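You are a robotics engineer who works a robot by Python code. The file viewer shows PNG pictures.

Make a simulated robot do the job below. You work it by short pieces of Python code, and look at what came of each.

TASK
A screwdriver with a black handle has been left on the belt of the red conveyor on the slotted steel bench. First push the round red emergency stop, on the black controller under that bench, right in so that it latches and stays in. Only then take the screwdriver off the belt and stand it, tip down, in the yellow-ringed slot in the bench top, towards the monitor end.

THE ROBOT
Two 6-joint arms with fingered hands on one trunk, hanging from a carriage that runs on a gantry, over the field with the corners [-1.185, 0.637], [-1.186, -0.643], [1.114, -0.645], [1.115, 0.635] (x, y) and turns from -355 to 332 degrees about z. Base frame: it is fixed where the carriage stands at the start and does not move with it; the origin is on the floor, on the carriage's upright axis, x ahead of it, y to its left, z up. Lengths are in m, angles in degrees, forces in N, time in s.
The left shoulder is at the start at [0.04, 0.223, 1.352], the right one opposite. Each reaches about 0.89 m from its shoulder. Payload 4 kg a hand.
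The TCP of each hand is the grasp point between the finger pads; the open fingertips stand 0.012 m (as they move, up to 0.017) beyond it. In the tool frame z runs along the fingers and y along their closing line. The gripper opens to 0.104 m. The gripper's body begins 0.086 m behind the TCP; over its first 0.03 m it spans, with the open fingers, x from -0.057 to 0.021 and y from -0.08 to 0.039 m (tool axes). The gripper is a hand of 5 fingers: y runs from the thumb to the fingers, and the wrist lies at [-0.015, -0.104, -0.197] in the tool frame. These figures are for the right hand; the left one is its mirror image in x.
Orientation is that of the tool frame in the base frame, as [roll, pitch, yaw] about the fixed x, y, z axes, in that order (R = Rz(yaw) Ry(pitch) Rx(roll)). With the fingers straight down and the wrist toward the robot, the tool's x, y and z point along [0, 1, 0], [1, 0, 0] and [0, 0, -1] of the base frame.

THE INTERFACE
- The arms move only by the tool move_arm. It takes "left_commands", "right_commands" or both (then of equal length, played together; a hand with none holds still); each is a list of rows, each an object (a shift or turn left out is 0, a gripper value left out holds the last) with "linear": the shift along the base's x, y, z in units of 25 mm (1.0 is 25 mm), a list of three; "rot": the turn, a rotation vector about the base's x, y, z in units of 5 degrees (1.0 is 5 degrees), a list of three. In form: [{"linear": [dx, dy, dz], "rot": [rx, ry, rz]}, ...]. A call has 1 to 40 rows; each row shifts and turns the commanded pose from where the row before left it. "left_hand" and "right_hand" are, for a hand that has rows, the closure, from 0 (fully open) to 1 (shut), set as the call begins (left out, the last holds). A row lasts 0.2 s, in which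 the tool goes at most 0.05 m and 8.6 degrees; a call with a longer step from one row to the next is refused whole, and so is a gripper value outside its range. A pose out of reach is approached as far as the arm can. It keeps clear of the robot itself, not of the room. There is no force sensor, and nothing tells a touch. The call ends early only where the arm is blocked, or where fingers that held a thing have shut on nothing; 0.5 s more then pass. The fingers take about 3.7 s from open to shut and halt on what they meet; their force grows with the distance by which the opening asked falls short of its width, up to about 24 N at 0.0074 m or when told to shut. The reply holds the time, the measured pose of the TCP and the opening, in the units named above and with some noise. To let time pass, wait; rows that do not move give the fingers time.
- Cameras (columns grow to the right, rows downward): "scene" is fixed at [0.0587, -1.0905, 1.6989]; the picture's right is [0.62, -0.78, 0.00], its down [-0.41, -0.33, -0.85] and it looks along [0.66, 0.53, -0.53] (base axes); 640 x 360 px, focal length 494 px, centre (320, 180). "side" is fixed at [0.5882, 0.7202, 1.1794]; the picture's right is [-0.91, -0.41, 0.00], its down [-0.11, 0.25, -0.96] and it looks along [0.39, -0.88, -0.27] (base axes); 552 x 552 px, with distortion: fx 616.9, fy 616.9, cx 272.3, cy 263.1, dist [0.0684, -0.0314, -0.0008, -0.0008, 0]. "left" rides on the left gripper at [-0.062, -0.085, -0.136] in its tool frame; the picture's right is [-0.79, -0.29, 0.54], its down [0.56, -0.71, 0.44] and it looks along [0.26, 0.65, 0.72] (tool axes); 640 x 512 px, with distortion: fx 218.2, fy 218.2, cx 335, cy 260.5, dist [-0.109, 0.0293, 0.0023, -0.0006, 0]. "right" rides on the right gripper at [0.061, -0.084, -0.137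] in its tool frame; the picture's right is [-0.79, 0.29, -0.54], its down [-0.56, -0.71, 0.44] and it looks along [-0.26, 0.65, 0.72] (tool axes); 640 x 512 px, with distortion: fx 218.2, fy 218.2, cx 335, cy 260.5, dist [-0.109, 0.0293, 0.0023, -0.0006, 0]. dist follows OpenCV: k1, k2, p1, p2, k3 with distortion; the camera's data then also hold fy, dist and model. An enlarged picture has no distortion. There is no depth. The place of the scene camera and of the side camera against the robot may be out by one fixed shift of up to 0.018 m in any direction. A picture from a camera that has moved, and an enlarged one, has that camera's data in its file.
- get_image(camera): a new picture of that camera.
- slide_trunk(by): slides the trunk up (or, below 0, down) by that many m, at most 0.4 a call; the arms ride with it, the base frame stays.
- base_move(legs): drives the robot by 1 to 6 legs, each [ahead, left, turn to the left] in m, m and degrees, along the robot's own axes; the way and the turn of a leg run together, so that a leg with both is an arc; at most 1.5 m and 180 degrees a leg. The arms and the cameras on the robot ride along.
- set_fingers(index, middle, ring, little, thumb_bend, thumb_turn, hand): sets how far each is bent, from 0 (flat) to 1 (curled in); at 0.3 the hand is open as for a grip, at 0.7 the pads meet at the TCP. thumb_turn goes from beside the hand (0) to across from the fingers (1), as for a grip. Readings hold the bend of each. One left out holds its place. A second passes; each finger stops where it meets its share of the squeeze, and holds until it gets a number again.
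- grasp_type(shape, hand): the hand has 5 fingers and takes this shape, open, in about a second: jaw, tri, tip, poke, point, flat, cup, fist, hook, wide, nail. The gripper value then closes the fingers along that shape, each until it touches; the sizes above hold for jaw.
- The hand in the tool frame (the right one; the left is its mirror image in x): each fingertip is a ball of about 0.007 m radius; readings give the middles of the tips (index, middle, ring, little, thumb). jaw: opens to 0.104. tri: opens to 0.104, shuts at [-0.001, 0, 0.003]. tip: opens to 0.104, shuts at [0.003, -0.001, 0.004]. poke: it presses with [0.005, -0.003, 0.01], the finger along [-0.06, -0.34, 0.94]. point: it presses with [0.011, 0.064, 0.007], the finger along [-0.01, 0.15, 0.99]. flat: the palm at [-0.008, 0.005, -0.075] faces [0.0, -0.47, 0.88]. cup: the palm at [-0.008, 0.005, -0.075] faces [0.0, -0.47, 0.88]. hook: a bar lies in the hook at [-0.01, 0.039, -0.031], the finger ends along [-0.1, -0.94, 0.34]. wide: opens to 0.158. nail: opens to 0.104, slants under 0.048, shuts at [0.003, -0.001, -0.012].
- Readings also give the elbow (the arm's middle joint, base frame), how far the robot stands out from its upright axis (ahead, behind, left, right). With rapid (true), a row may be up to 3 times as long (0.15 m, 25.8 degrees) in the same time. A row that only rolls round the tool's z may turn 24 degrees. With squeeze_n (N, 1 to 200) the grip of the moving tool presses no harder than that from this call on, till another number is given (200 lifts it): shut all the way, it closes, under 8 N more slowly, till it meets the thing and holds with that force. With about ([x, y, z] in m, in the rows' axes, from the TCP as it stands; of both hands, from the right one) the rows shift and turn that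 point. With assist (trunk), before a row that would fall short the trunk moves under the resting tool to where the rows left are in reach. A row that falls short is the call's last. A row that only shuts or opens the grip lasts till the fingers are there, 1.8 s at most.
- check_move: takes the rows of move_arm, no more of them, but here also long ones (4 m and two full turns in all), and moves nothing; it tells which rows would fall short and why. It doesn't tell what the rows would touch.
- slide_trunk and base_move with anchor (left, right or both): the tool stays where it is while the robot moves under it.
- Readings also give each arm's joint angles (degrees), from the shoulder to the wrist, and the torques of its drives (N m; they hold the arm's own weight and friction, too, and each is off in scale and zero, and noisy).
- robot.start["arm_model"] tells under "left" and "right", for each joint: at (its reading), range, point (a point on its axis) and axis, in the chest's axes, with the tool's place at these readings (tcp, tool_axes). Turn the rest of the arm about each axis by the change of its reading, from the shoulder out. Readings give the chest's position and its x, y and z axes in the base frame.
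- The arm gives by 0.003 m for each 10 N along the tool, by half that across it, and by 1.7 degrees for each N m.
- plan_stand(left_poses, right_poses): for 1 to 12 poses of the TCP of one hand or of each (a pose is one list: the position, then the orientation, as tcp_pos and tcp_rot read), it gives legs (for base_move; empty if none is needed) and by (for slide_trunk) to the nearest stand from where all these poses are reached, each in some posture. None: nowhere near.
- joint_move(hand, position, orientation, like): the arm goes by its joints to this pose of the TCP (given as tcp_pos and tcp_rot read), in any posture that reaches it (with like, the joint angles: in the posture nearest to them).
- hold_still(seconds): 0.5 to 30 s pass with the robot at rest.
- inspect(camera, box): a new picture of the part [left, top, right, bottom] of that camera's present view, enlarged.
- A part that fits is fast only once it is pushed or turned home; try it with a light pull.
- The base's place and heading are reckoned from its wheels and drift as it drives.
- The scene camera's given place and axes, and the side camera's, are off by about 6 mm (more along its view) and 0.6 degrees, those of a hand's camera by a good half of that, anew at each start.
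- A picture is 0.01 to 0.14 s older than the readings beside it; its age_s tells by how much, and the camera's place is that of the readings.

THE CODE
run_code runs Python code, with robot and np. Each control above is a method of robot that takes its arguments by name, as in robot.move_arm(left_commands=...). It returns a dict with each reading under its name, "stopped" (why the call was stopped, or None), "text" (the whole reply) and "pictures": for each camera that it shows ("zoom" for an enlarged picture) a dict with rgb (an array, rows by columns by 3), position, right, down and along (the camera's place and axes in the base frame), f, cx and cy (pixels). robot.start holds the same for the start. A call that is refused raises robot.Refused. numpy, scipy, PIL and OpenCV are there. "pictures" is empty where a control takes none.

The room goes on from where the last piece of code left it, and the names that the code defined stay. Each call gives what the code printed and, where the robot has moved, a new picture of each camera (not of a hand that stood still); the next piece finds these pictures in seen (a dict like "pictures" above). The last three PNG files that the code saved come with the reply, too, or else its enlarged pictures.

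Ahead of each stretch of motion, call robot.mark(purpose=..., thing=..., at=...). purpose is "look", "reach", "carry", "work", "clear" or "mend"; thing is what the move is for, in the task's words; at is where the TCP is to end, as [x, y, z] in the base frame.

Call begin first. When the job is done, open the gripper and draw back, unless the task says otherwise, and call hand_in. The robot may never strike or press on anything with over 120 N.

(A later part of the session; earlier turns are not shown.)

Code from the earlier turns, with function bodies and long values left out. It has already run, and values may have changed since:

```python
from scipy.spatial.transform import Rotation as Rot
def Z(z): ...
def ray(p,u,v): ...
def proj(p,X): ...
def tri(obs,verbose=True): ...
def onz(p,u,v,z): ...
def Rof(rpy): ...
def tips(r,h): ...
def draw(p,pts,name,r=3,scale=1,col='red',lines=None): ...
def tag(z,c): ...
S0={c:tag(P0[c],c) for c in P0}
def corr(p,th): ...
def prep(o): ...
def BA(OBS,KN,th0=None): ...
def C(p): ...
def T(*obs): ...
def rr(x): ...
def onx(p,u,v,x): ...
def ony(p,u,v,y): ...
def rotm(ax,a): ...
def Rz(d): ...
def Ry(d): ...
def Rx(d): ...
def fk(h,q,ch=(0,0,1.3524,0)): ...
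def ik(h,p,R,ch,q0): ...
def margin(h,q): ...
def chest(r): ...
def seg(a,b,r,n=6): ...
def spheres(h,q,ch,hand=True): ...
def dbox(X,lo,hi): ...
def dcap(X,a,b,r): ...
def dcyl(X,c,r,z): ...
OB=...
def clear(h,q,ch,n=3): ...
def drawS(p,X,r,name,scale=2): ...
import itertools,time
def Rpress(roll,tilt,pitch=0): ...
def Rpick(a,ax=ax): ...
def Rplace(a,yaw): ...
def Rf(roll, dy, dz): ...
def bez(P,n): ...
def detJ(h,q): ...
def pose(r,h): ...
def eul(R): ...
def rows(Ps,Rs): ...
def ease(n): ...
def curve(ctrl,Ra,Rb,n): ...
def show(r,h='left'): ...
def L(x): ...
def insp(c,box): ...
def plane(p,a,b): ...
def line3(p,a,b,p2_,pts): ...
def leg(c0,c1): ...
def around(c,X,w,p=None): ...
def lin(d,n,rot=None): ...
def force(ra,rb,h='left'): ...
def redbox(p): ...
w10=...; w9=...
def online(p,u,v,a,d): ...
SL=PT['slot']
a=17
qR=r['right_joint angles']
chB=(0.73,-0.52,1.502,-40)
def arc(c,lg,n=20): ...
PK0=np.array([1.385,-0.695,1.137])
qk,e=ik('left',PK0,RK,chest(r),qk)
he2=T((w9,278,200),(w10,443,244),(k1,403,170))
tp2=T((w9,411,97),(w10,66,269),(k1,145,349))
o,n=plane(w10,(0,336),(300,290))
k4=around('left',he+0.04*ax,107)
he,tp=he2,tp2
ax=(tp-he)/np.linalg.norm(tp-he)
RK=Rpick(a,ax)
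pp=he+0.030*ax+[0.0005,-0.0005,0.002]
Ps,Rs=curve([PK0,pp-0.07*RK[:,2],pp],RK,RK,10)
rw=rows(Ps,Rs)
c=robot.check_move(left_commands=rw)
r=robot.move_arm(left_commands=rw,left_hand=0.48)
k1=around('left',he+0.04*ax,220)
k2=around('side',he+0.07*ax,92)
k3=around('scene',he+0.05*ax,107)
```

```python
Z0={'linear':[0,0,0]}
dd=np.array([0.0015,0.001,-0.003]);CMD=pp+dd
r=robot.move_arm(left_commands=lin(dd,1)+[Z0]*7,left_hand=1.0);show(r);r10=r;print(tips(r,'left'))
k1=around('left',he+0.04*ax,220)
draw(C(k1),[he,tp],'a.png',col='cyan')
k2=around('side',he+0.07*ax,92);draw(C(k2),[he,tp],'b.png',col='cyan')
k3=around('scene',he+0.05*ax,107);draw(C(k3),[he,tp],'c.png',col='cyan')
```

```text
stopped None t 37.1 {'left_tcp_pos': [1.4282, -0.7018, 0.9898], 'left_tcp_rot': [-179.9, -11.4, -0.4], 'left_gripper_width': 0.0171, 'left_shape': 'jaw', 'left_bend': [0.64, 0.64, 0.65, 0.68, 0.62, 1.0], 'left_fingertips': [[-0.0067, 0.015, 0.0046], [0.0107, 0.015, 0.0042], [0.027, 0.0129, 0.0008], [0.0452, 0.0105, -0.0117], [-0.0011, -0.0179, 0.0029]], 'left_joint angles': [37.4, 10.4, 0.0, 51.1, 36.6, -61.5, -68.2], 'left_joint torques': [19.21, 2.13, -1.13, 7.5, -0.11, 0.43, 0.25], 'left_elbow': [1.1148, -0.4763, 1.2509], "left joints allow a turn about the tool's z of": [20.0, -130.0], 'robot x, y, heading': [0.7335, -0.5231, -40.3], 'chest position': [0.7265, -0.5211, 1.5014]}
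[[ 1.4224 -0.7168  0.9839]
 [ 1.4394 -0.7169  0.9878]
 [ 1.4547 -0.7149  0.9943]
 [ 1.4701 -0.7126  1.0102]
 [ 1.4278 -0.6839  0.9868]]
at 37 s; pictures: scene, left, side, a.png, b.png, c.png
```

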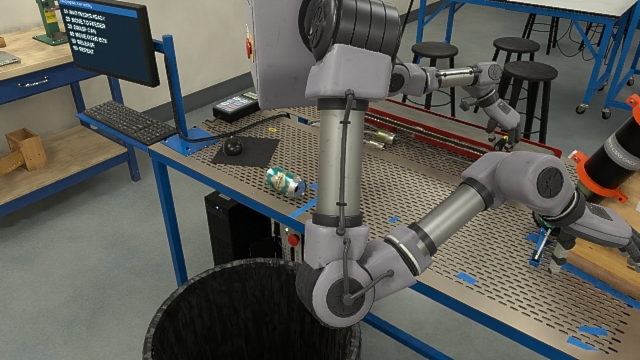

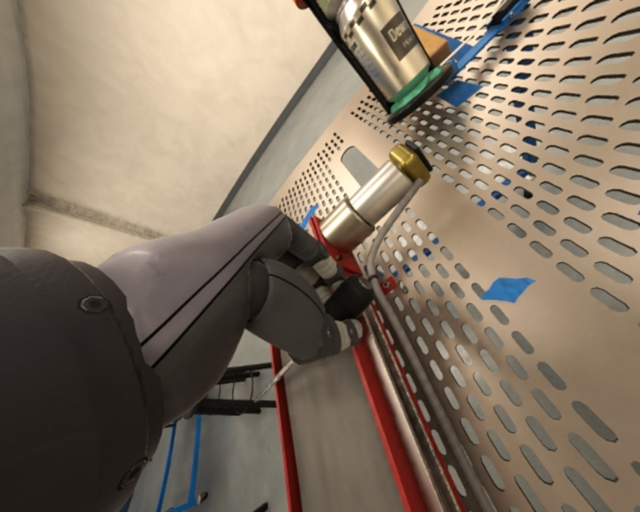

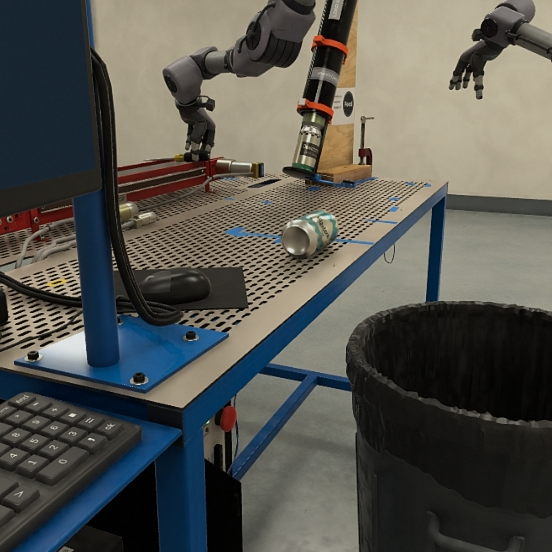

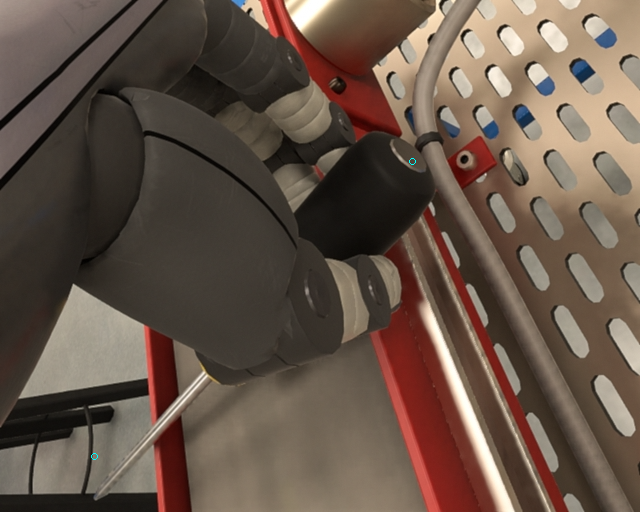

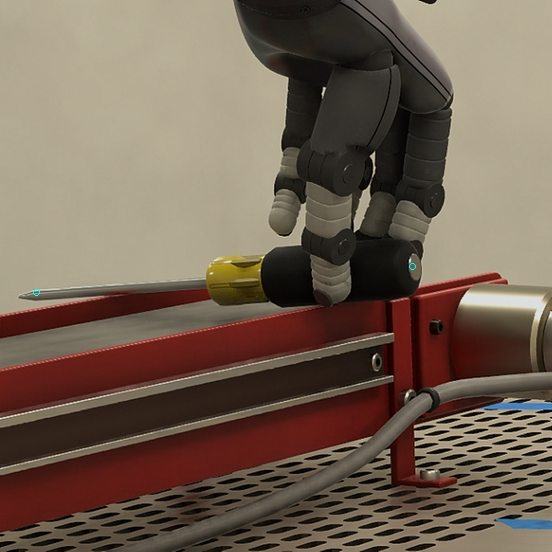

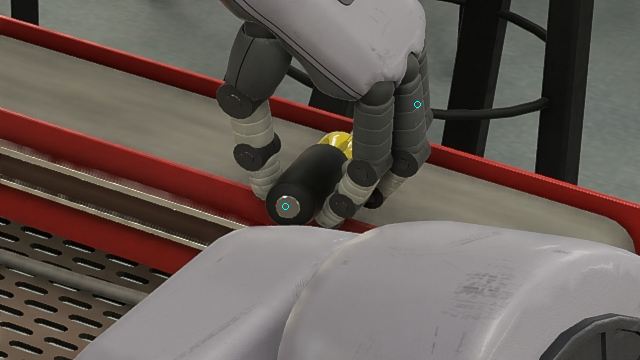

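```python
he3=T((k1,407,156),(k2,415,268),(k3,288,207));tp3=T((k1,95,499),(k2,17,297))
p,R=pose(r,'left');HE_t=R.T@(he3-p);TP_t=R.T@(tp3-p);AX_t=(TP_t-HE_t)/np.linalg.norm(TP_t-HE_t);print(HE_t,TP_t,AX_t,np.linalg.norm(TP_t-HE_t))
def Rpl(yaw,AX):
    R=Rplace(a,yaw);return Rot.align_vectors([[0,0,-1]],[R@AX])[0].as_matrix()@R
def tipclear(q,ch):
    p,R,_,_=fk('left',q,ch);X=np.array([p+R@(HE_t+(TP_t-HE_t)*t) for t in (0,.5,1)]);dd={k:f(X).min() for k,f in OB.items()};k=min(dd,key=dd.get);return X[2],k,round(dd[k],3)
LIFT=np.array([1.38,-0.685,1.14])
q1_,e=ik('left',LIFT,RK,chest(r),r['left_joint angles']);print(q1_,e)
for chC,yaw in[((0.68,-0.35,1.5014,-8),10),((0.62,-0.33,1.5014,-8),10),((0.66,-0.40,1.5014,-15),10)]:
    RL=Rpl(yaw,AX_t);PRE2=SL+[0,0,0.07]-RL@TP_t
    q2_,e=ik('left',PRE2,RL,chC,[-10,22,0,107,133,68,-25]);q3_,e3=ik('left',SL+[0,0,-0.0965]-RL@TP_t,RL,chC,q2_);print(chC,PRE2,np.round(q2_),e,np.round(q3_),e3,clear('left',q3_,chC))
    for t in np.linspace(0,1,9):
        q=q1_+(q2_-q1_)*t;print('  ',fk('left',q,chC)[0],tipclear(q,chC),clear('left',q,chC,1))
    X1,ra=spheres('left',q3_,chC);X2,rb=spheres('right',qR,chC);X=np.r_[X1,X2,[chC[:3]]];rr_=np.r_[ra,rb,0.2]
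    for cam in('scene','side'):
        print(cam,[round((dcap(X,C(S0[cam])['position'],SL+[0,0,h],0)-rr_).min(),3) for h in(0,0.05,0.1)])
```

```text
[ 1.3984 -0.7029  0.9935] res [0.0006, 0.0007, 0.0005]
[ 1.5949 -0.6867  0.9737] res [0.0004, 0.0004]
[-0.0284  0.0013 -0.0095] [ 0.1601 -0.0162  0.0487] [ 0.9519 -0.0879  0.2936] 0.19811771571393114
[ 28.7043  12.5674   0.      92.3908  33.646  -88.0402 -47.7051] 1.1142246961412214e-06
(0.68, -0.35, 1.5014, -8) [1.2276 0.0527 1.1284] [ -9.  25.   0. 112. 131.  70. -31.] 1.800636158194889e-08 [ -1.  12.   0.  76. 105.  53.  -4.] 1.9869255083634644e-07 [('bench', 0.036, 22), ('cable', 0.044, 22), ('mouse', 0.045, 20)]
   [ 1.3207 -0.1417  1.14  ] (array([ 1.4534, -0.0397,  1.1238]), 'conv', np.float64(0.152)) [('can', 0.226, 5)]
   [ 1.3483 -0.1833  1.1562] (array([ 1.4791, -0.0792,  1.138 ]), 'conv', np.float64(0.166)) [('post', 0.218, 5)]
   [ 1.3633 -0.2057  1.1904] (array([ 1.4878, -0.0969,  1.1599]), 'conv', np.float64(0.188)) [('post', 0.211, 5)]
   [ 1.3683 -0.2008  1.2294] (array([ 1.4827, -0.0895,  1.1765]), 'conv', np.float64(0.205)) [('post', 0.203, 7)]
   [ 1.3654 -0.1679  1.2586] (array([ 1.4656, -0.0609,  1.1761]), 'conv', np.float64(0.204)) [('post', 0.194, 8)]
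   [ 1.3541 -0.1135  1.2654] (array([ 1.4354, -0.0207,  1.1511]), 'conv', np.float64(0.179)) [('post', 0.186, 8)]
   [ 1.3309 -0.0497  1.2433] (array([1.3884, 0.0188, 1.1009]), 'conv', np.float64(0.144)) [('post', 0.181, 8)]
   [1.2905 0.0097 1.1942] (array([1.3201, 0.0455, 1.0326]), 'cable', np.float64(0.133)) [('post', 0.179, 8)]
   [1.2276 0.0527 1.1284] (array([1.2272, 0.0512, 0.9603]), 'bench', np.float64(0.069)) [('post', 0.179, 8)]
scene [np.float64(-0.029), np.float64(-0.023), np.float64(-0.023)]
side [np.float64(0.048), np.float64(0.038), np.float64(0.03)]
(0.62, -0.33, 1.5014, -8) [1.2276 0.0527 1.1284] [  2.  19.   0. 103. 128.  65. -35.] 9.334554367914382e-08 [ 10.   9.   0.  63. 100.  52.  -2.] 1.2853581496015547e-06 [('bench', 0.036, 22), ('cable', 0.044, 22), ('mouse', 0.045, 20)]
   [ 1.2607 -0.1217  1.14  ] (array([ 1.3934, -0.0197,  1.1238]), 'conv', np.float64(0.159)) [('post', 0.218, 7)]
   [ 1.2936 -0.1683  1.1592] (array([ 1.4251, -0.065 ,  1.1409]), 'conv', np.float64(0.17)) [('post', 0.213, 8)]
   [ 1.3153 -0.1947  1.1954] (array([ 1.4407, -0.0867,  1.1655]), 'conv', np.float64(0.194)) [('post', 0.207, 8)]
   [ 1.3279 -0.1928  1.2358] (array([ 1.443 , -0.0816,  1.1843]), 'conv', np.float64(0.212)) [('post', 0.202, 8)]
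   [ 1.333  -0.1621  1.2655] (array([ 1.4334, -0.0539,  1.1849]), 'conv', np.float64(0.213)) [('post', 0.198, 8)]
   [ 1.3295 -0.1092  1.2721] (array([ 1.4104, -0.0138,  1.1597]), 'conv', np.float64(0.19)) [('post', 0.196, 8)]
   [ 1.314  -0.0466  1.2491] (array([1.3707, 0.025 , 1.1079]), 'conv', np.float64(0.159)) [('post', 0.195, 8)]
   [1.2815 0.0116 1.198 ] (array([1.3104, 0.0497, 1.0368]), 'cable', np.float64(0.136)) [('post', 0.195, 8)]
   [1.2276 0.0527 1.1284] (array([1.2272, 0.0512, 0.9603]), 'bench', np.float64(0.069)) [('mouse', 0.18, 22)]
scene [np.float64(-0.029), np.float64(-0.024), np.float64(-0.026)]
side [np.float64(0.048), np.float64(0.038), np.float64(0.03)]
(0.66, -0.4, 1.5014, -15) [1.2276 0.0527 1.1284] [-16.  45.   0. 109. 143.  77. -15.] 5.9217909773201196e-06 [ -5.  24.   0.  74. 115.  56.   2.] 3.480763120084251e-07 [('bench', 0.036, 22), ('cable', 0.044, 22), ('mouse', 0.045, 20)]
   [ 1.3213 -0.2713  1.14  ] (array([ 1.4655, -0.1862,  1.1238]), 'conv', np.float64(0.152)) [('can', 0.201, 5)]
   [ 1.3436 -0.2974  1.1495] (array([ 1.4827, -0.2055,  1.1269]), 'conv', np.float64(0.155)) [('can', 0.197, 5)]
   [ 1.3562 -0.3041  1.1774] (array([ 1.4865, -0.206 ,  1.1365]), 'conv', np.float64(0.165)) [('can', 0.203, 5)]
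   [ 1.3624 -0.2844  1.211 ] (array([ 1.4801, -0.1855,  1.1429]), 'conv', np.float64(0.171)) [('can', 0.215, 7)]
   [ 1.3638 -0.2376  1.2364] (array([ 1.4644, -0.1466,  1.137 ]), 'conv', np.float64(0.165)) [('post', 0.214, 5)]
   [ 1.3579 -0.1694  1.2417] (array([ 1.4368, -0.0954,  1.113 ]), 'conv', np.float64(0.141)) [('post', 0.194, 7)]
   [ 1.3383 -0.0903  1.2216] (array([ 1.392 , -0.04  ,  1.0704]), 'conv', np.float64(0.109)) [('post', 0.174, 8)]
   [ 1.297  -0.0126  1.1796] (array([1.3237, 0.0111, 1.0152]), 'bench', np.float64(0.124)) [('post', 0.157, 8)]
   [1.2276 0.0527 1.1284] (array([1.2272, 0.0512, 0.9603]), 'bench', np.float64(0.069)) [('post', 0.144, 8)]
scene [np.float64(-0.029), np.float64(-0.026), np.float64(-0.024)]
side [np.float64(0.048), np.float64(0.038), np.float64(0.03)]
at 37 s; pictures: none, as the robot has not moved
```

```python
out=[]
for hd,yaw in itertools.product((-30,-20,-10,0),(5,15)):
  RL=Rpl(yaw,AX_t)
  for bx,by in itertools.product((0.55,0.6,0.65,0.7,0.75),(-0.4,-0.35,-0.3,-0.25,-0.2)):
    ch=(bx,by,1.5014,hd)
    q2_,e=ik('left',SL+[0,0,0.05]-RL@TP_t,RL,ch,[-10,22,0,107,133,68,-25])
    if e>1e-3: continue
    q3_,e3=ik('left',SL+[0,0,-0.0965]-RL@TP_t,RL,ch,q2_)
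    if e3>1e-3: continue
    X1,ra=spheres('left',q2_,ch);X2,rb=spheres('right',qR,ch);X=np.r_[X1,X2,[ch[:3]]];rr_=np.r_[ra,rb,0.2]
    v=min((dcap(X,C(S0['scene'])['position'],SL+[0,0,h],0)-rr_).min() for h in(0,0.06))
    m=min(margin('left',q2_),margin('left',q3_))
    if v>0.01 and m>22: out.append((round(np.hypot(bx-.73,by+.52),2),ch,yaw,round(v,3),round(m),np.round(q2_),np.round(q3_),clear('left',q2_,ch,1)))
for o in sorted(out,key=lambda o:o[0])[:10]: print(o)
robot.mark(purpose='carry',thing='screwdriver',at=L(SL+[0,0,0.071]))
Ps,Rs=curve([CMD,CMD+[0,0,0.07],LIFT],RK,RK,9)
r=robot.move_arm(left_commands=rows(Ps,Rs));show(r);r11=r
p,R=pose(r,'left');E=[p+R@HE_t,p+R@TP_t]
k1=around('left',p,260);draw(C(k1),E,'a.png',col='cyan')
k2=around('side',np.mean(E,0),92);draw(C(k2),E,'b.png',col='cyan')
k3=around('scene',np.mean(E,0),107);draw(C(k3),E,'c.png',col='cyan')
```

```text
(np.float64(0.12), (0.7, -0.4, 1.5014, -10), 5, np.float64(0.023), 26, array([-19.,  40.,   0., 111., 138.,  67., -16.]), array([ -9.,  22.,   0.,  79., 110.,  49.,   1.]), [('post', 0.154, 8)])
(np.float64(0.12), (0.75, -0.4, 1.5014, -10), 5, np.float64(0.033), 27, array([-28.,  43.,   0., 117., 136.,  72., -11.]), array([-17.,  22.,   0.,  87., 110.,  52.,   3.]), [('post', 0.137, 8)])
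(np.float64(0.12), (0.7, -0.4, 1.5014, -10), 15, np.float64(0.023), 30, array([-13.,  33.,   0., 109., 134.,  75., -20.]), array([ -5.,  18.,   0.,  77., 111.,  58.,  -1.]), [('mouse', 0.162, 22)])
(np.float64(0.12), (0.75, -0.4, 1.5014, -10), 15, np.float64(0.033), 28, array([-22.,  36.,   0., 116., 133.,  79., -16.]), array([-13.,  19.,   0.,  85., 112.,  61.,   0.]), [('mouse', 0.162, 22)])
(np.float64(0.12), (0.7, -0.4, 1.5014, 0), 5, np.float64(0.023), 30, array([ -7.,  26.,   0., 106., 134.,  54., -31.]), array([  0.,  13.,   0.,  74., 102.,  40.,  -3.]), [('mouse', 0.16, 20)])
(np.float64(0.12), (0.75, -0.4, 1.5014, 0), 5, np.float64(0.033), 30, array([-16.,  29.,   0., 113., 134.,  57., -27.]), array([ -8.,  15.,   0.,  82., 103.,  41.,  -3.]), [('mouse', 0.16, 20)])
(np.float64(0.12), (0.7, -0.4, 1.5014, 0), 15, np.float64(0.023), 32, array([ -3.,  19.,   0., 104., 127.,  62., -32.]), array([  4.,   9.,   0.,  71., 101.,  50.,  -4.]), [('mouse', 0.162, 22)])
(np.float64(0.12), (0.75, -0.4, 1.5014, 0), 15, np.float64(0.033), 32, array([-12.,  22.,   0., 112., 127.,  65., -30.]), array([ -5.,  11.,   0.,  80., 103.,  51.,  -5.]), [('mouse', 0.162, 22)])
(np.float64(0.14), (0.65, -0.4, 1.5014, -10), 5, np.float64(0.019), 26, array([-10.,  37.,   0., 103., 138.,  62., -21.]), array([  0.,  21.,   0.,  70., 109.,  46.,   1.]), [('mouse', 0.16, 20)])
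(np.float64(0.14), (0.65, -0.4, 1.5014, -10), 15, np.float64(0.019), 31, array([ -4.,  30.,   0., 101., 133.,  71., -24.]), array([  5.,  17.,   0.,  67., 109.,  56.,  -0.]), [('mouse', 0.162, 22)])
stopped None t 39.4 {'left_tcp_pos': [1.3806, -0.6855, 1.1388], 'left_tcp_rot': [179.9, -11.4, -0.3], 'left_gripper_width': 0.015, 'left_shape': 'jaw', 'left_bend': [0.65, 0.64, 0.65, 0.69, 0.61, 1.0], 'left_fingertips': [[-0.0067, 0.0136, 0.0041], [0.0107, 0.015, 0.0042], [0.027, 0.0129, 0.0008], [0.0452, 0.0105, -0.0117], [-0.0011, -0.0179, 0.0029]], 'left_joint angles': [28.7, 12.7, 0.0, 92.2, 33.9, -88.0, -48.0], 'left_joint torques': [18.13, 2.6, -1.33, 7.17, -0.2, 0.58, 0.22], 'left_elbow': [1.0916, -0.4426, 1.2229], "left joints allow a turn about the tool's z of": [60.0, -210.0], 'robot x, y, heading': [0.7335, -0.5231, -40.3], 'chest position': [0.7265, -0.5211, 1.5014]}
at 39 s; pictures: scene, left, side, a.png, b.png, c.png
```

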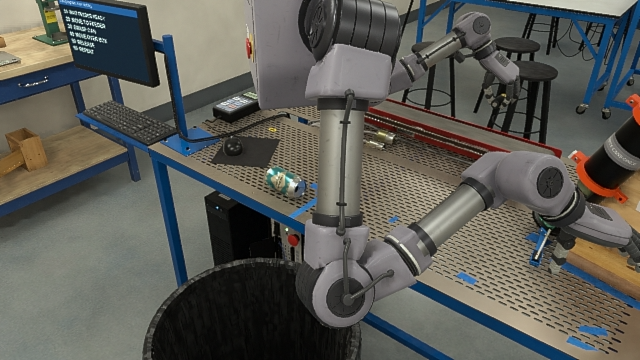

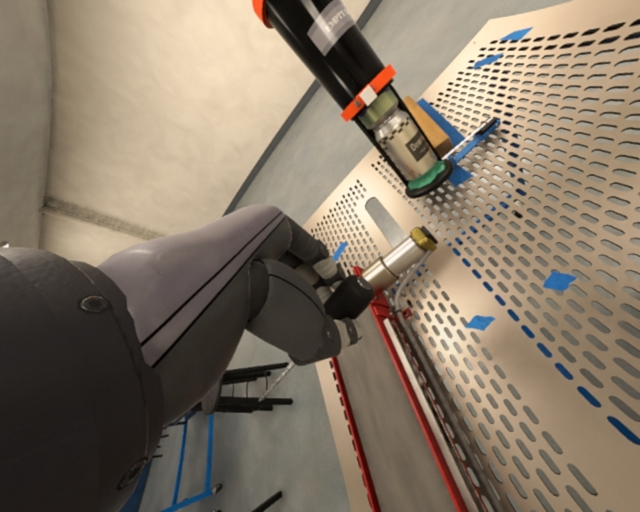

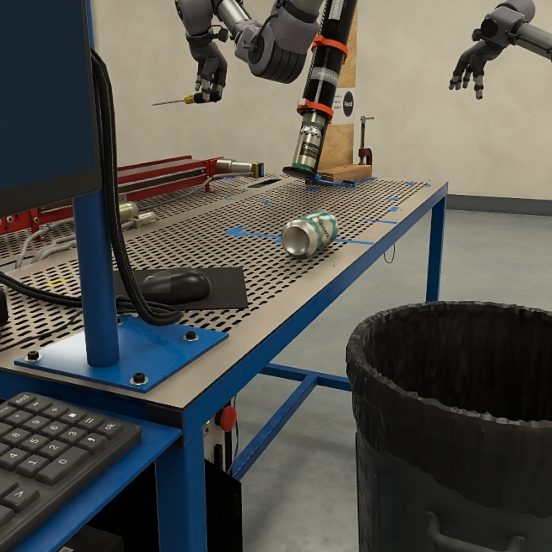

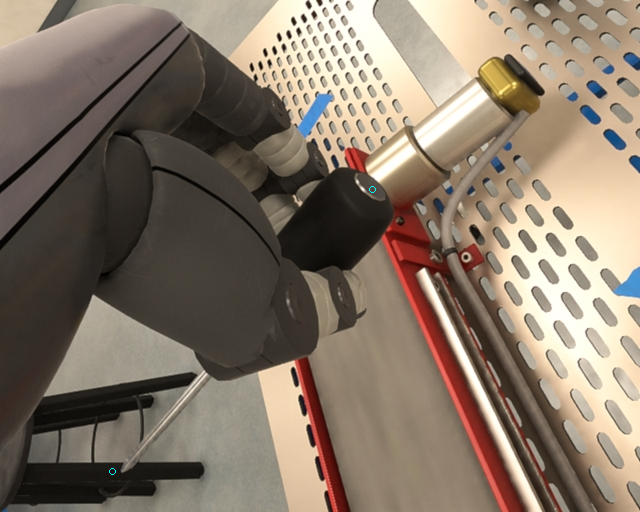

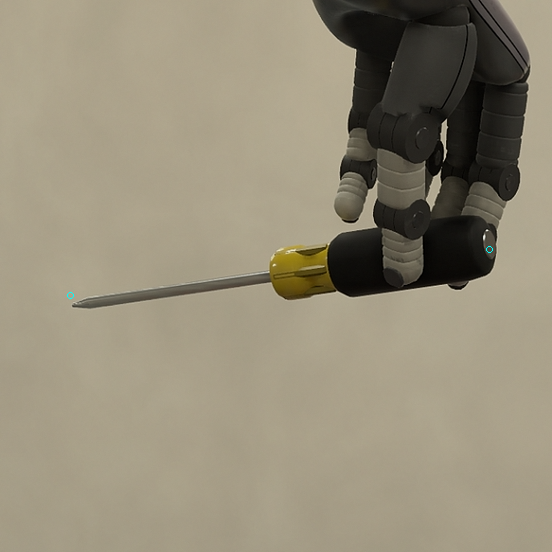

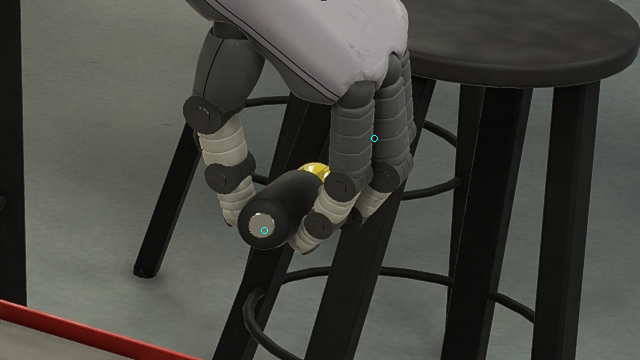

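```python
def inhand(r,h_,t_):
    p,R=pose(r,'left');A,B=R.T@(h_-p),R.T@(t_-p);D=(B-A)/np.linalg.norm(B-A);print('inhand',A,B,D,np.linalg.norm(B-A));return A,B,D
HE_t,TP_t,AX_t=inhand(r,T((k1,370,188),(k2,489,238),(k3,262,225)),T((k1,122,473),(k2,72,306)))
chC=(0.72,-0.41,1.5014,-2)
r=robot.base_move(legs=[leg(chest(r),chC)]);show(r);r12=r
p,R=pose(r,'left');E=[p+R@HE_t,p+R@TP_t]
k1=around('left',p,260);draw(C(k1),E,'a.png',col='cyan')
k2=around('side',np.mean(E,0),130);draw(C(k2),E,'b.png',col='cyan')
k3=around('scene',np.mean(E,0),107);draw(C(k3),E,'c.png',col='cyan')
```

```text
[ 1.3497 -0.6851  1.1462] res [0.0002, 0.0007, 0.0008]
[ 1.5458 -0.6691  1.1185] res [0.0002, 0.0002]
inhand [-0.0288 -0.0002 -0.0133] [ 0.1579 -0.0174  0.0525] [ 0.9395 -0.0865  0.3313] 0.19866947282535635
stopped None t 41.7 {'left_tcp_pos': [1.3388, -0.1376, 1.1396], 'left_tcp_rot': [179.9, -11.4, 37.3], 'left_gripper_width': 0.0155, 'left_shape': 'jaw', 'left_bend': [0.65, 0.64, 0.66, 0.69, 0.61, 1.0], 'left_fingertips': [[-0.0067, 0.0136, 0.0041], [0.0107, 0.015, 0.0042], [0.0274, 0.0127, 0.0007], [0.0452, 0.0105, -0.0117], [0.0006, -0.0178, 0.0031]], 'left_joint angles': [28.8, 12.6, 0.0, 92.1, 33.9, -88.0, -48.0], 'left_joint torques': [18.06, 2.2, -1.0, 7.02, -0.21, 0.6, 0.22], 'left_elbow': [0.9627, -0.1197, 1.2215], 'robot x, y, heading': [0.7195, -0.4044, -2.3], 'chest position': [0.7225, -0.408, 1.5019]}
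at 42 s; pictures: scene, right, left, side, a.png, b.png, c.png
```

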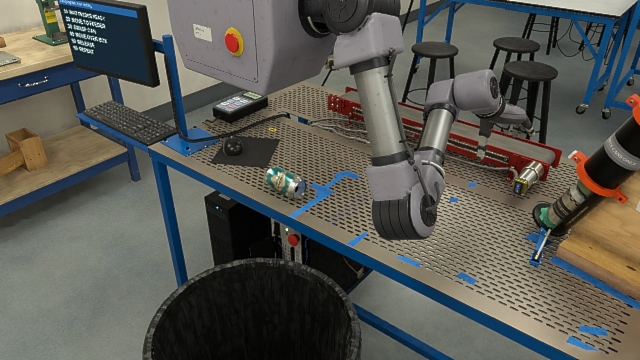

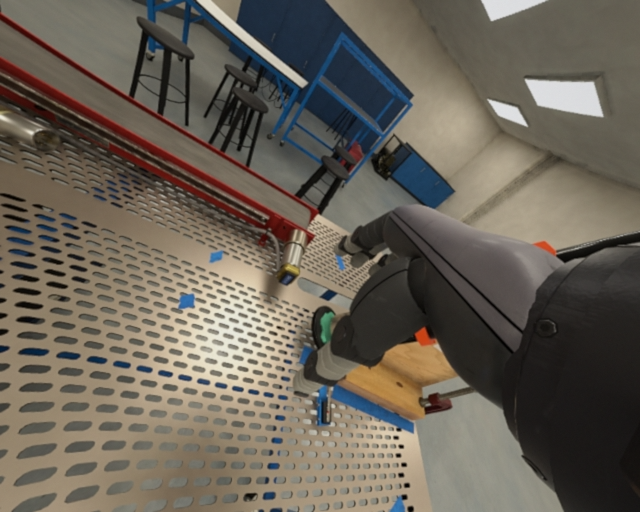

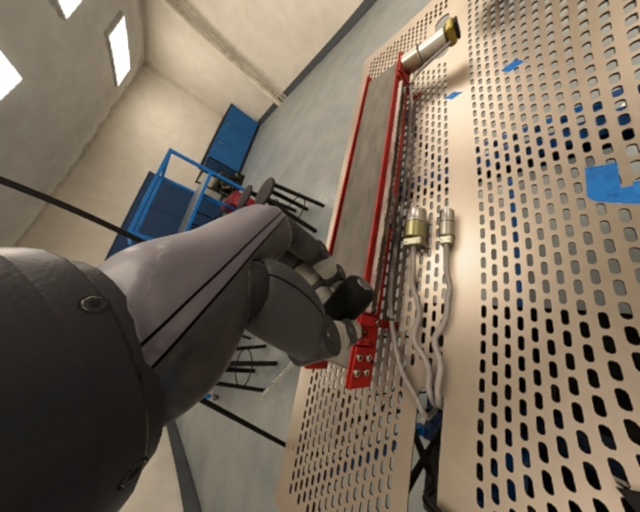

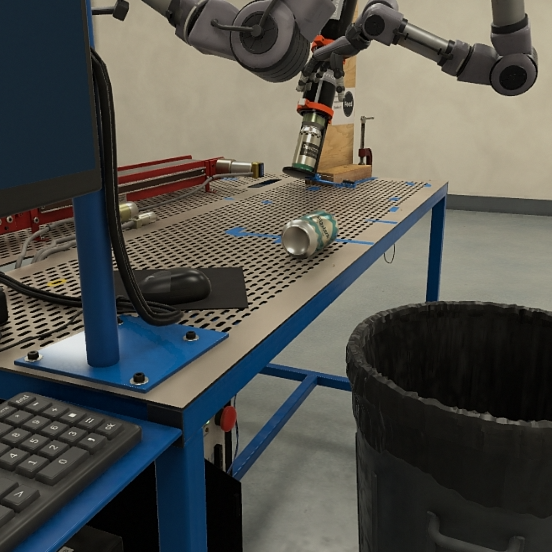

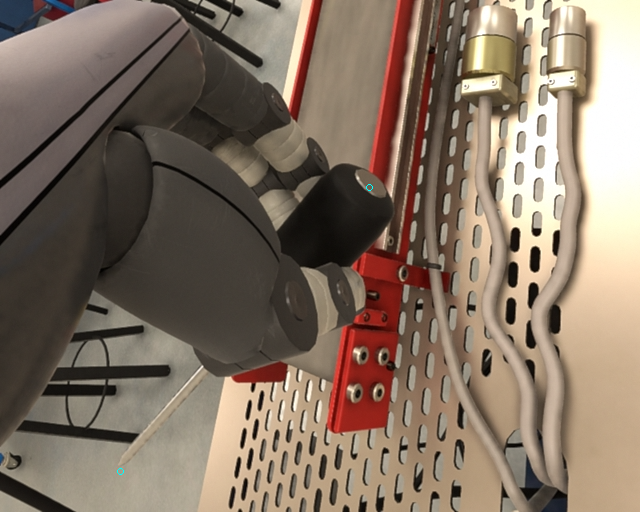

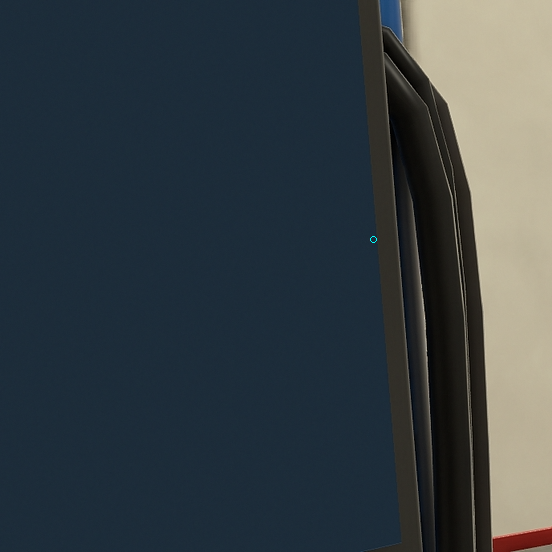

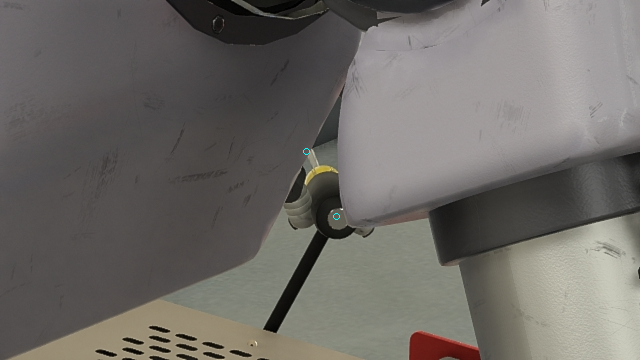

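```python
def near(pq,u,v,X):
    o,dd=ray(C(pq),u,v);return o+dd*((X-o)@dd)
HE_t,TP_t,AX_t=inhand(r,near(k1,371,184,E[0]),near(k1,120,464,E[1]))
RL=Rpl(12,AX_t);PRE2=SL+[0,0,0.045]-RL@TP_t
q1_=np.array(r['left_joint angles']);q2_,e=ik('left',PRE2,RL,chest(r),[-10,22,0,107,133,68,-25]);print(q2_,e)
for t in np.linspace(0,1,9):
    q=q1_+(q2_-q1_)*t;print('  ',fk('left',q,chest(r))[0],tipclear(q,chest(r)),clear('left',q,chest(r),1))
r=robot.joint_move(hand='left',position=L(PRE2),orientation=eul(RL),like=L(q2_));show(r);r13=r
def looks(r):
    global k1,k2,k3,k4,E
    p,R=pose(r,'left');E=[p+R@HE_t,p+R@TP_t,p+R@(HE_t+0.101*AX_t),SL]
    k4=around('left',p,260)
    k1=around('left',E[1],130);draw(C(k1),E,'a.png',col='cyan')
    k2=around('side',SL+[0,0,0.065],120);draw(C(k2),E,'b.png',col='cyan')
    k3=around('scene',SL+[0,0,0.09],130);draw(C(k3),E,'c.png',col='cyan')
looks(r)
```

```text
inhand [-0.0298  0.0003 -0.0134] [ 0.1575 -0.0145  0.0519] [ 0.9417 -0.0743  0.3282] 0.19891881320689614
[-10.0566  27.4838   0.     108.5334 134.4209  64.6248 -28.728 ] 1.0475288455091859e-08
   [ 1.34   -0.1378  1.1397] (array([ 1.462 , -0.0264,  1.1196]), 'conv', np.float64(0.148)) [('can', 0.215, 5)]
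   [ 1.3682 -0.1746  1.1503] (array([ 1.4886, -0.0622,  1.1263]), 'conv', np.float64(0.154)) [('can', 0.207, 5)]
   [ 1.3837 -0.1943  1.1778] (array([ 1.4979, -0.079 ,  1.1405]), 'conv', np.float64(0.169)) [('can', 0.205, 5)]
   [ 1.3886 -0.1888  1.2103] (array([ 1.4927, -0.0733,  1.1508]), 'conv', np.float64(0.179)) [('can', 0.208, 5)]
   [ 1.3841 -0.157   1.2342] (array([ 1.4742, -0.048 ,  1.1463]), 'conv', np.float64(0.174)) [('can', 0.212, 8)]
   [ 1.3697 -0.1048  1.2377] (array([ 1.4416, -0.0116,  1.1199]), 'conv', np.float64(0.148)) [('post', 0.21, 8)]
   [ 1.3422 -0.0435  1.2143] (array([1.3918, 0.0243, 1.0706]), 'conv', np.float64(0.118)) [('post', 0.204, 8)]
   [1.2969 0.0134 1.1657] (array([1.3212, 0.0481, 1.0047]), 'cable', np.float64(0.108)) [('post', 0.202, 8)]
   [1.2295 0.0538 1.1017] (array([1.2272, 0.0512, 0.9353]), 'bench', np.float64(0.044)) [('mouse', 0.159, 22)]
Traceback (most recent call last):
  File "code38", line 9, in <module>
    r=robot.joint_move(hand='left',position=L(PRE2),orientation=eul(RL),like=L(q2_));show(r);r13=r
Refused: it found no way there; nothing moved
at 42 s; pictures: scene, side
```

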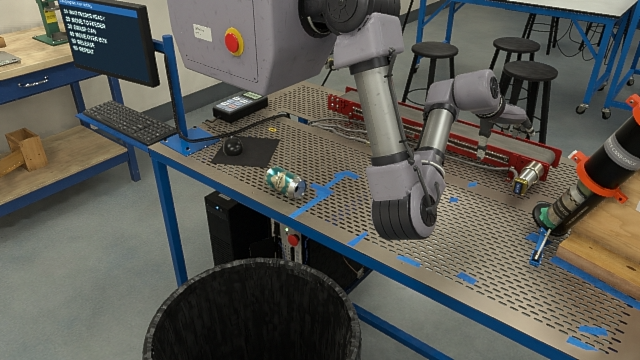

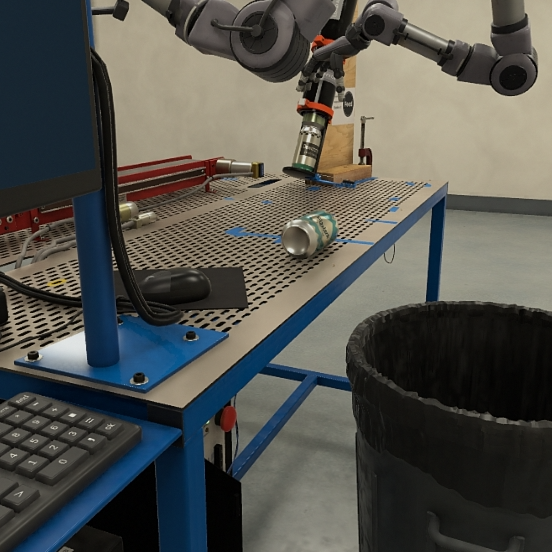

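```python
def looks(r):
    global k1,k2,k3,k4,E
    p,R=pose(r,'left');E=[p+R@HE_t,p+R@TP_t,p+R@(HE_t+0.101*AX_t),SL]
    k4=around('left',p,260)
    k1=around('left',E[1],130);draw(C(k1),E,'a.png',col='cyan')
    k2=around('side',SL+[0,0,0.065],120);draw(C(k2),E,'b.png',col='cyan')
    k3=around('scene',SL+[0,0,0.09],130);draw(C(k3),E,'c.png',col='cyan')
p,R=pose(r,'left')
print(robot.check_move(left_commands=rows([p,PRE2],[R,RL]))['text'])
ts=ease(30);F=[fk('left',q1_+(q2_-q1_)*t,chest(r)) for t in ts]
rw=rows([f[0] for f in F],[f[1] for f in F]);print(max(np.linalg.norm(x['rot']) for x in rw)*5)
print(robot.check_move(left_commands=rw)['text'])
print([detJ('left',q1_+(q2_-q1_)*t) for t in ts])
print(robot.plan_stand(left_poses=[L(PRE2)+eul(RL),L(PRE2-[0,0,0.14])+eul(RL)])['text'])
```

```text
every row is in reach
left fingertips at the last pose, as now bent (base frame): [[1.233, 0.068, 1.108], [1.227, 0.069, 1.092], [1.218, 0.066, 1.078], [1.202, 0.061, 1.064], [1.236, 0.037, 1.1]]
7.683646479215226
left hand would fall short: row 18, 19, 20, 21, 22, 23, 24, 25, 26, 27 (row 18: the arm can't take that pose from this posture; short by 0.012 m and 4.0 degrees; another posture of the arm reaches the last pose; with assist the robot looks for a place from which the rows are in reach)
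left fingertips at the last pose, as now bent (base frame): [[1.232, 0.069, 1.108], [1.226, 0.07, 1.092], [1.217, 0.067, 1.077], [1.2, 0.061, 1.064], [1.235, 0.037, 1.099]]
[np.float64(2.89), np.float64(2.89), np.float64(2.88), np.float64(2.86), np.float64(2.82), np.float64(2.77), np.float64(2.69), np.float64(2.59), np.float64(2.45), np.float64(2.28), np.float64(2.08), np.float64(1.83), np.float64(1.56), np.float64(1.26), np.float64(0.93), np.float64(0.59), np.float64(0.24), np.float64(-0.11), np.float64(-0.44), np.float64(-0.75), np.float64(-1.04), np.float64(-1.29), np.float64(-1.51), np.float64(-1.69), np.float64(-1.84), np.float64(-1.96), np.float64(-2.05), np.float64(-2.11), np.float64(-2.16), np.float64(-2.19), np.float64(-2.21)]
legs: []
by: -0.1
at 42 s; pictures: scene, side
```

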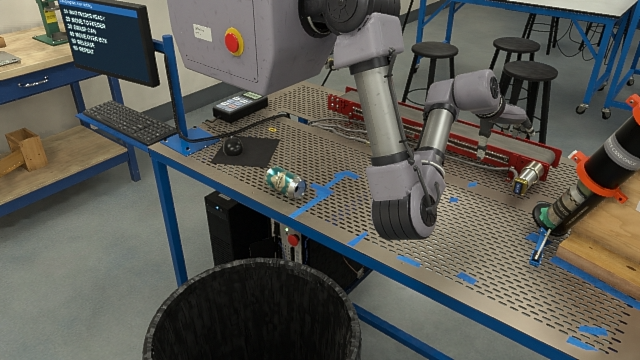

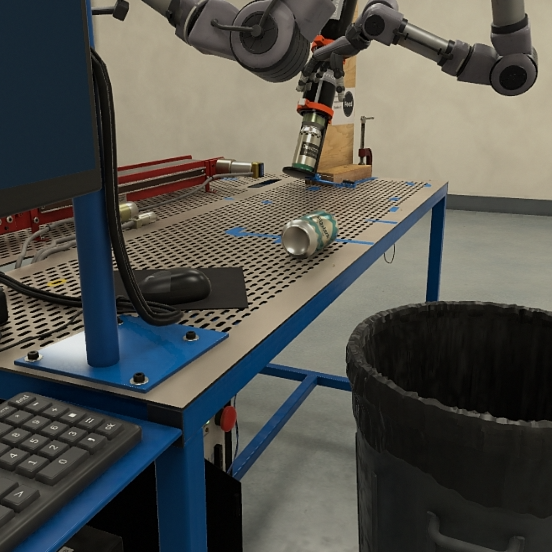

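```python
chN=chest(r)
def sim(Ps,Rs,q,every=1):
    for i,(P_,R_) in enumerate(zip(Ps,Rs)):
        q,e=ik('left',np.array(P_),R_,chN,q)
        if i%every==0 or i==len(Ps)-1: print('  ',np.array(P_),np.round(q),round(e,4),detJ('left',q),tipclear(q,chN)[1:],clear('left',q,chN,2))
    return q
for yaw in(-5,12,30):
    RL=Rpl(yaw,AX_t);PRE2=SL+[0,0,0.04]-RL@TP_t;print(yaw)
    Ps,Rs=curve([p,PRE2+[0,0,0.04],PRE2],R,RL,24)
    q=sim(Ps,Rs,q1_,4)
    P2,R2=curve([PRE2,PRE2-[0,0,0.138]],RL,RL,6);sim(P2,R2,q,3)
    print(robot.check_move(left_commands=rows(Ps,Rs)+rows(P2,R2))['text'].split('\n')[0])
```

```text
-5
   [ 1.3388 -0.1376  1.1396] [ 29.  13.   0.  92.  34. -88. -48.] 0.0 2.88 ('conv', np.float64(0.148)) [('can', 0.214, 5), ('conv', 0.242, 22)]
   [ 1.3169 -0.0992  1.1386] [ 19.  24.   0. 100.  46. -75. -33.] 0.0 2.36 ('conv', np.float64(0.143)) [('post', 0.197, 7), ('can', 0.239, 5)]
   [ 1.2857 -0.0444  1.1349] [  0.  40.   0. 107.  54. -44.  -9.] 0.0 1.35 ('cable', np.float64(0.154)) [('post', 0.123, 8), ('monitor', 0.195, 8)]
   [1.2574 0.0054 1.1274] [-15.  43.   0. 104.  26. -13.  41.] 0.0 0.56 ('cable', np.float64(0.103)) [('post', 0.107, 15), ('monitor', 0.179, 15)]
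   [1.2391 0.0375 1.1165] [-20.  46.   0.  87. -91. -15. 172.] 0.0509 0.59 ('pendant', np.float64(0.065)) [('post', 0.071, 13), ('monitor', 0.15, 12)]
   [1.2315 0.0509 1.1048] [-18.  33.   0.  89. -73. -27. 172.] 0.0171 1.09 ('cable', np.float64(0.034)) [('mouse', 0.115, 14), ('post', 0.144, 13)]
   [1.2302 0.053  1.0967] [-15.  25.   0.  89. -66. -35. 172.] 0.0126 1.47 ('bench', np.float64(0.037)) [('mouse', 0.111, 14), ('bench', 0.144, 14)]
   [1.2302 0.053  1.0967] [-15.  25.   0.  89. -66. -35. 172.] 0.0126 1.47 ('bench', np.float64(0.037)) [('mouse', 0.111, 14), ('bench', 0.144, 14)]
   [1.2302 0.053  1.0277] [-12.  23.   0.  74. -86. -31. 172.] 0.0875 1.77 ('bench', np.float64(-0.011)) [('mouse', 0.048, 14), ('bench', 0.085, 14)]
   [1.2302 0.053  0.9587] [  -7.   22.    0.   58. -104.  -30.  172.] 0.1573 1.95 ('bench', np.float64(-0.001)) [('mouse', 0.002, 14), ('bench', 0.041, 14)]
left hand would fall short: row 14, 15, 16, 17, 18, 19, 20, 21, 22, 23 (row 14: the arm can't take that pose from this posture; short by 0.007 m and 6.0 degrees; another posture of the arm reaches the last pose; with assist the robot looks for a place from which the rows are in reach)
12
   [ 1.3388 -0.1376  1.1396] [ 29.  13.   0.  92.  34. -88. -48.] 0.0 2.88 ('conv', np.float64(0.148)) [('can', 0.214, 5), ('conv', 0.242, 22)]
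   [ 1.3168 -0.099   1.1386] [ 17.  24.   0. 102.  44. -73. -32.] 0.0 2.29 ('conv', np.float64(0.147)) [('post', 0.198, 7), ('can', 0.236, 5)]
   [ 1.2854 -0.044   1.1349] [ -2.  38.   0. 108.  45. -39.  -3.] 0.0 1.25 ('cable', np.float64(0.159)) [('post', 0.139, 8), ('monitor', 0.208, 8)]
   [1.2569 0.006  1.1274] [-15.  37.   0.  97. -28.  -8.  88.] 0.0 0.09 ('pendant', np.float64(0.105)) [('post', 0.132, 15), ('mouse', 0.176, 14)]
   [1.2384 0.0383 1.1165] [-18.  34.   0.  90. -76. -26. 160.] 0.0 1.03 ('cable', np.float64(0.057)) [('mouse', 0.128, 14), ('post', 0.143, 13)]
   [1.2308 0.0517 1.1048] [-13.  21.   0.  89. -71. -42. 165.] 0.0 1.85 ('cable', np.float64(0.041)) [('mouse', 0.119, 14), ('bench', 0.144, 14)]
   [1.2295 0.0538 1.0967] [ -9.  15.   0.  87. -68. -52. 169.] 0.0 2.36 ('bench', np.float64(0.039)) [('can', 0.127, 12), ('mouse', 0.14, 14)]
   [1.2295 0.0538 1.0967] [ -9.  15.   0.  87. -68. -52. 169.] 0.0 2.36 ('bench', np.float64(0.039)) [('can', 0.127, 12), ('mouse', 0.14, 14)]
   [1.2295 0.0538 1.0277] [ -6.  14.   0.  72. -80. -48. 172.] 0.0492 2.68 ('bench', np.float64(-0.007)) [('mouse', 0.078, 14), ('bench', 0.078, 14)]
   [1.2295 0.0538 0.9587] [ -2.  13.   0.  54. -93. -46. 172.] 0.1132 2.72 ('bench', np.float64(-0.007)) [('bench', 0.022, 14), ('mouse', 0.026, 14)]
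left hand would fall short: row 13, 14, 26, 27, 28, 29, 30 (row 13: the arm can't take that pose from this posture; short by 0.01 m and 8.0 degrees; another posture of the arm reaches the last pose; with assist the robot looks for a place from which the rows are in reach)
30
   [ 1.3388 -0.1376  1.1396] [ 29.  13.   0.  92.  34. -88. -48.] 0.0 2.88 ('conv', np.float64(0.148)) [('can', 0.214, 5), ('conv', 0.242, 22)]
   [ 1.3166 -0.0989  1.1386] [ 16.  24.   0. 103.  42. -70. -32.] 0.0 2.23 ('conv', np.float64(0.152)) [('post', 0.201, 8), ('can', 0.233, 5)]
   [ 1.2849 -0.0437  1.1349] [ -5.  34.   0. 110.  33. -35.   2.] 0.0 1.18 ('cable', np.float64(0.166)) [('post', 0.162, 8), ('monitor', 0.227, 8)]
   [1.2562 0.0064 1.1274] [-16.  36.   0.  93. -71. -15. 130.] 0.0 0.46 ('pendant', np.float64(0.107)) [('post', 0.137, 12), ('mouse', 0.156, 14)]
   [1.2376 0.0388 1.1165] [-14.  23.   0.  89. -79. -39. 153.] 0.0 1.76 ('cable', np.float64(0.06)) [('mouse', 0.12, 14), ('bench', 0.149, 14)]
   [1.2299 0.0523 1.1048] [ -6.  12.   0.  84. -77. -58. 163.] 0.0 2.77 ('cable', np.float64(0.042)) [('can', 0.116, 12), ('bench', 0.137, 14)]
   [1.2286 0.0544 1.0967] [  1.   7.   0.  80. -73. -69. 171.] 0.0 3.27 ('bench', np.float64(0.039)) [('can', 0.11, 11), ('bench', 0.143, 14)]
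   [1.2286 0.0544 1.0967] [  1.   7.   0.  80. -73. -69. 171.] 0.0 3.27 ('bench', np.float64(0.039)) [('can', 0.11, 11), ('bench', 0.143, 14)]
   [1.2286 0.0544 1.0277] [  3.   7.   0.  64. -79. -65. 172.] 0.0448 3.49 ('bench', np.float64(-0.007)) [('can', 0.074, 12), ('bench', 0.077, 14)]
   [1.2286 0.0544 0.9587] [  8.   7.   0.  44. -86. -63. 172.] 0.1022 3.14 ('bench', np.float64(-0.008)) [('bench', 0.019, 14), ('can', 0.046, 12)]
left hand would fall short: row 26, 27, 28, 29, 30 (row 26: joint 6 at its end (1 is at the shoulder); short by 0.025 m and 0.0 degrees; another posture of the arm reaches the last pose; with assist the robot looks for a place from which the rows are in reach)
at 42 s; pictures: scene, side
```

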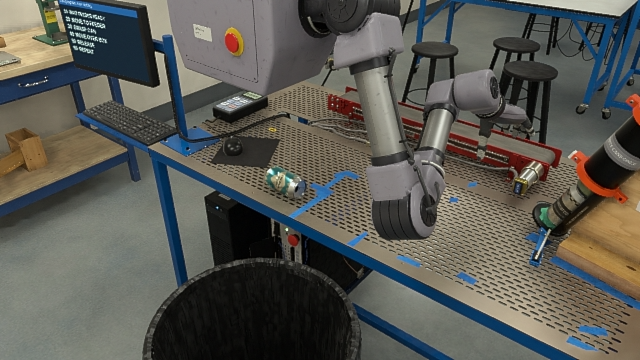

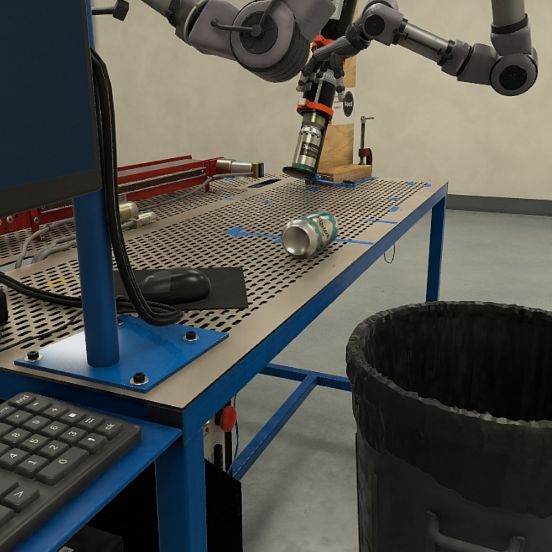

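```python
RL=Rpl(12,AX_t);done=False
for hgt in(0.065,0.09,0.12):
    PRE2=SL+[0,0,hgt]-RL@TP_t
    q2_,e=ik('left',PRE2,RL,chN,[-10,22,0,107,133,68,-25]);print(hgt,np.round(q2_),e)
    try:
        r=robot.joint_move(hand='left',position=L(PRE2),orientation=eul(RL),like=L(q2_));done=True;break
    except robot.Refused as ex: print(ex)
if done:
    show(r);r13=r;looks(r)
```

```text
0.065 [-10.  30.   0. 112. 137.  67. -30.] 4.04494844112438e-08
it found no way there; nothing moved
0.09 [-10.  33.   0. 115. 141.  71. -32.] 2.7995003122570656e-07
it found no way there; nothing moved
0.12 [-10.  37.   0. 120. 145.  76. -34.] 3.1536740501484727e-06
it found no way there; nothing moved
at 42 s; pictures: scene, side
```

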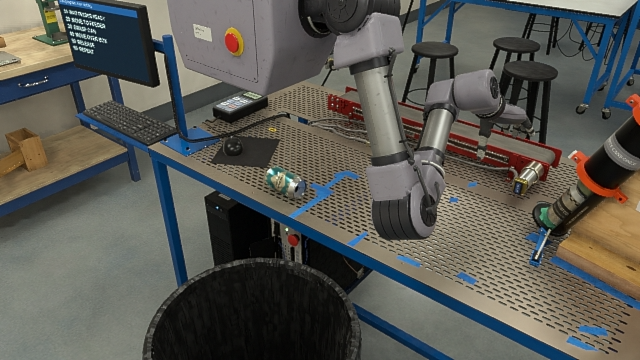

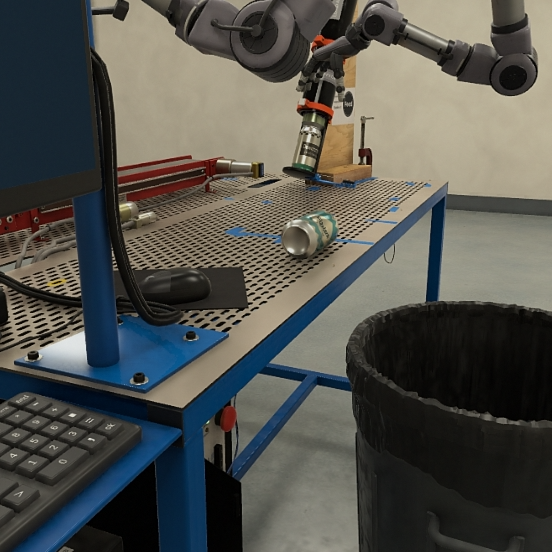

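```python
from scipy.interpolate import PchipInterpolator
PRE2=SL+[0,0,0.045]-RL@TP_t
q2_,e=ik('left',PRE2,RL,chN,[-10,22,0,107,133,68,-25])
pm_,Rm_=pose(r,'left');f0=fk('left',q1_,chN);print(pm_-f0[0],Rot.from_matrix(Rm_@f0[1].T).as_rotvec(degrees=True))
P2,R2=curve([PRE2,PRE2-[0,0,0.142]],RL,RL,5);insr=rows(P2,R2)
def qpath(q5m,q7m,n=26,w=0.12,sl=0.0):
    tm=-q1_[5]/(q2_[5]-q1_[5]);ts=np.clip(ease(n),0,1)
    Q=np.array([q1_+(q2_-q1_)*t for t in ts])
    for j,m in((4,q5m),(6,q7m)):
        Q[:,j]=PchipInterpolator([0,tm-w,tm+w,1],[q1_[j],m-sl,m+sl,q2_[j]])(ts)
    return Q
cands={}
for q5m,q7m in[(60,-35),(80,-35),(100,-35),(115,-35),(130,-35)]:
    Q=qpath(q5m,q7m,n=32);F=[fk('left',q,chN) for q in Q];rw=rows([f[0] for f in F],[f[1] for f in F])
    cands[q5m]=(Q,rw)
    print(q5m,round(max(np.linalg.norm(x['rot']) for x in rw)*5,1),min(tipclear(q,chN)[2] for q in Q[:-3]),min(clear('left',q,chN,1)[0][1] for q in Q),robot.check_move(left_commands=rw+insr)['text'].split('\n')[0])
```

```text
[-0.0012  0.0002 -0.0001] [ 0.0263 -0.1458 -0.1   ]
60 10.0 0.091 0.159 every row is in reach
80 7.8 0.076 0.159 every row is in reach
100 7.8 0.07 0.159 left hand would fall short: row 19, 20, 21, 22, 23, 24, 25, 26, 27, 28 (row 19: the arm can't take that pose from this posture; short by 0.009 m and 2.0 degrees; another posture of the arm reaches the last pose; with assist the robot looks for a place from which the rows are in reach)
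115 8.9 0.07 0.159 every row is in reach
130 10.2 0.06 0.159 every row is in reach
at 42 s; pictures: scene, side
```

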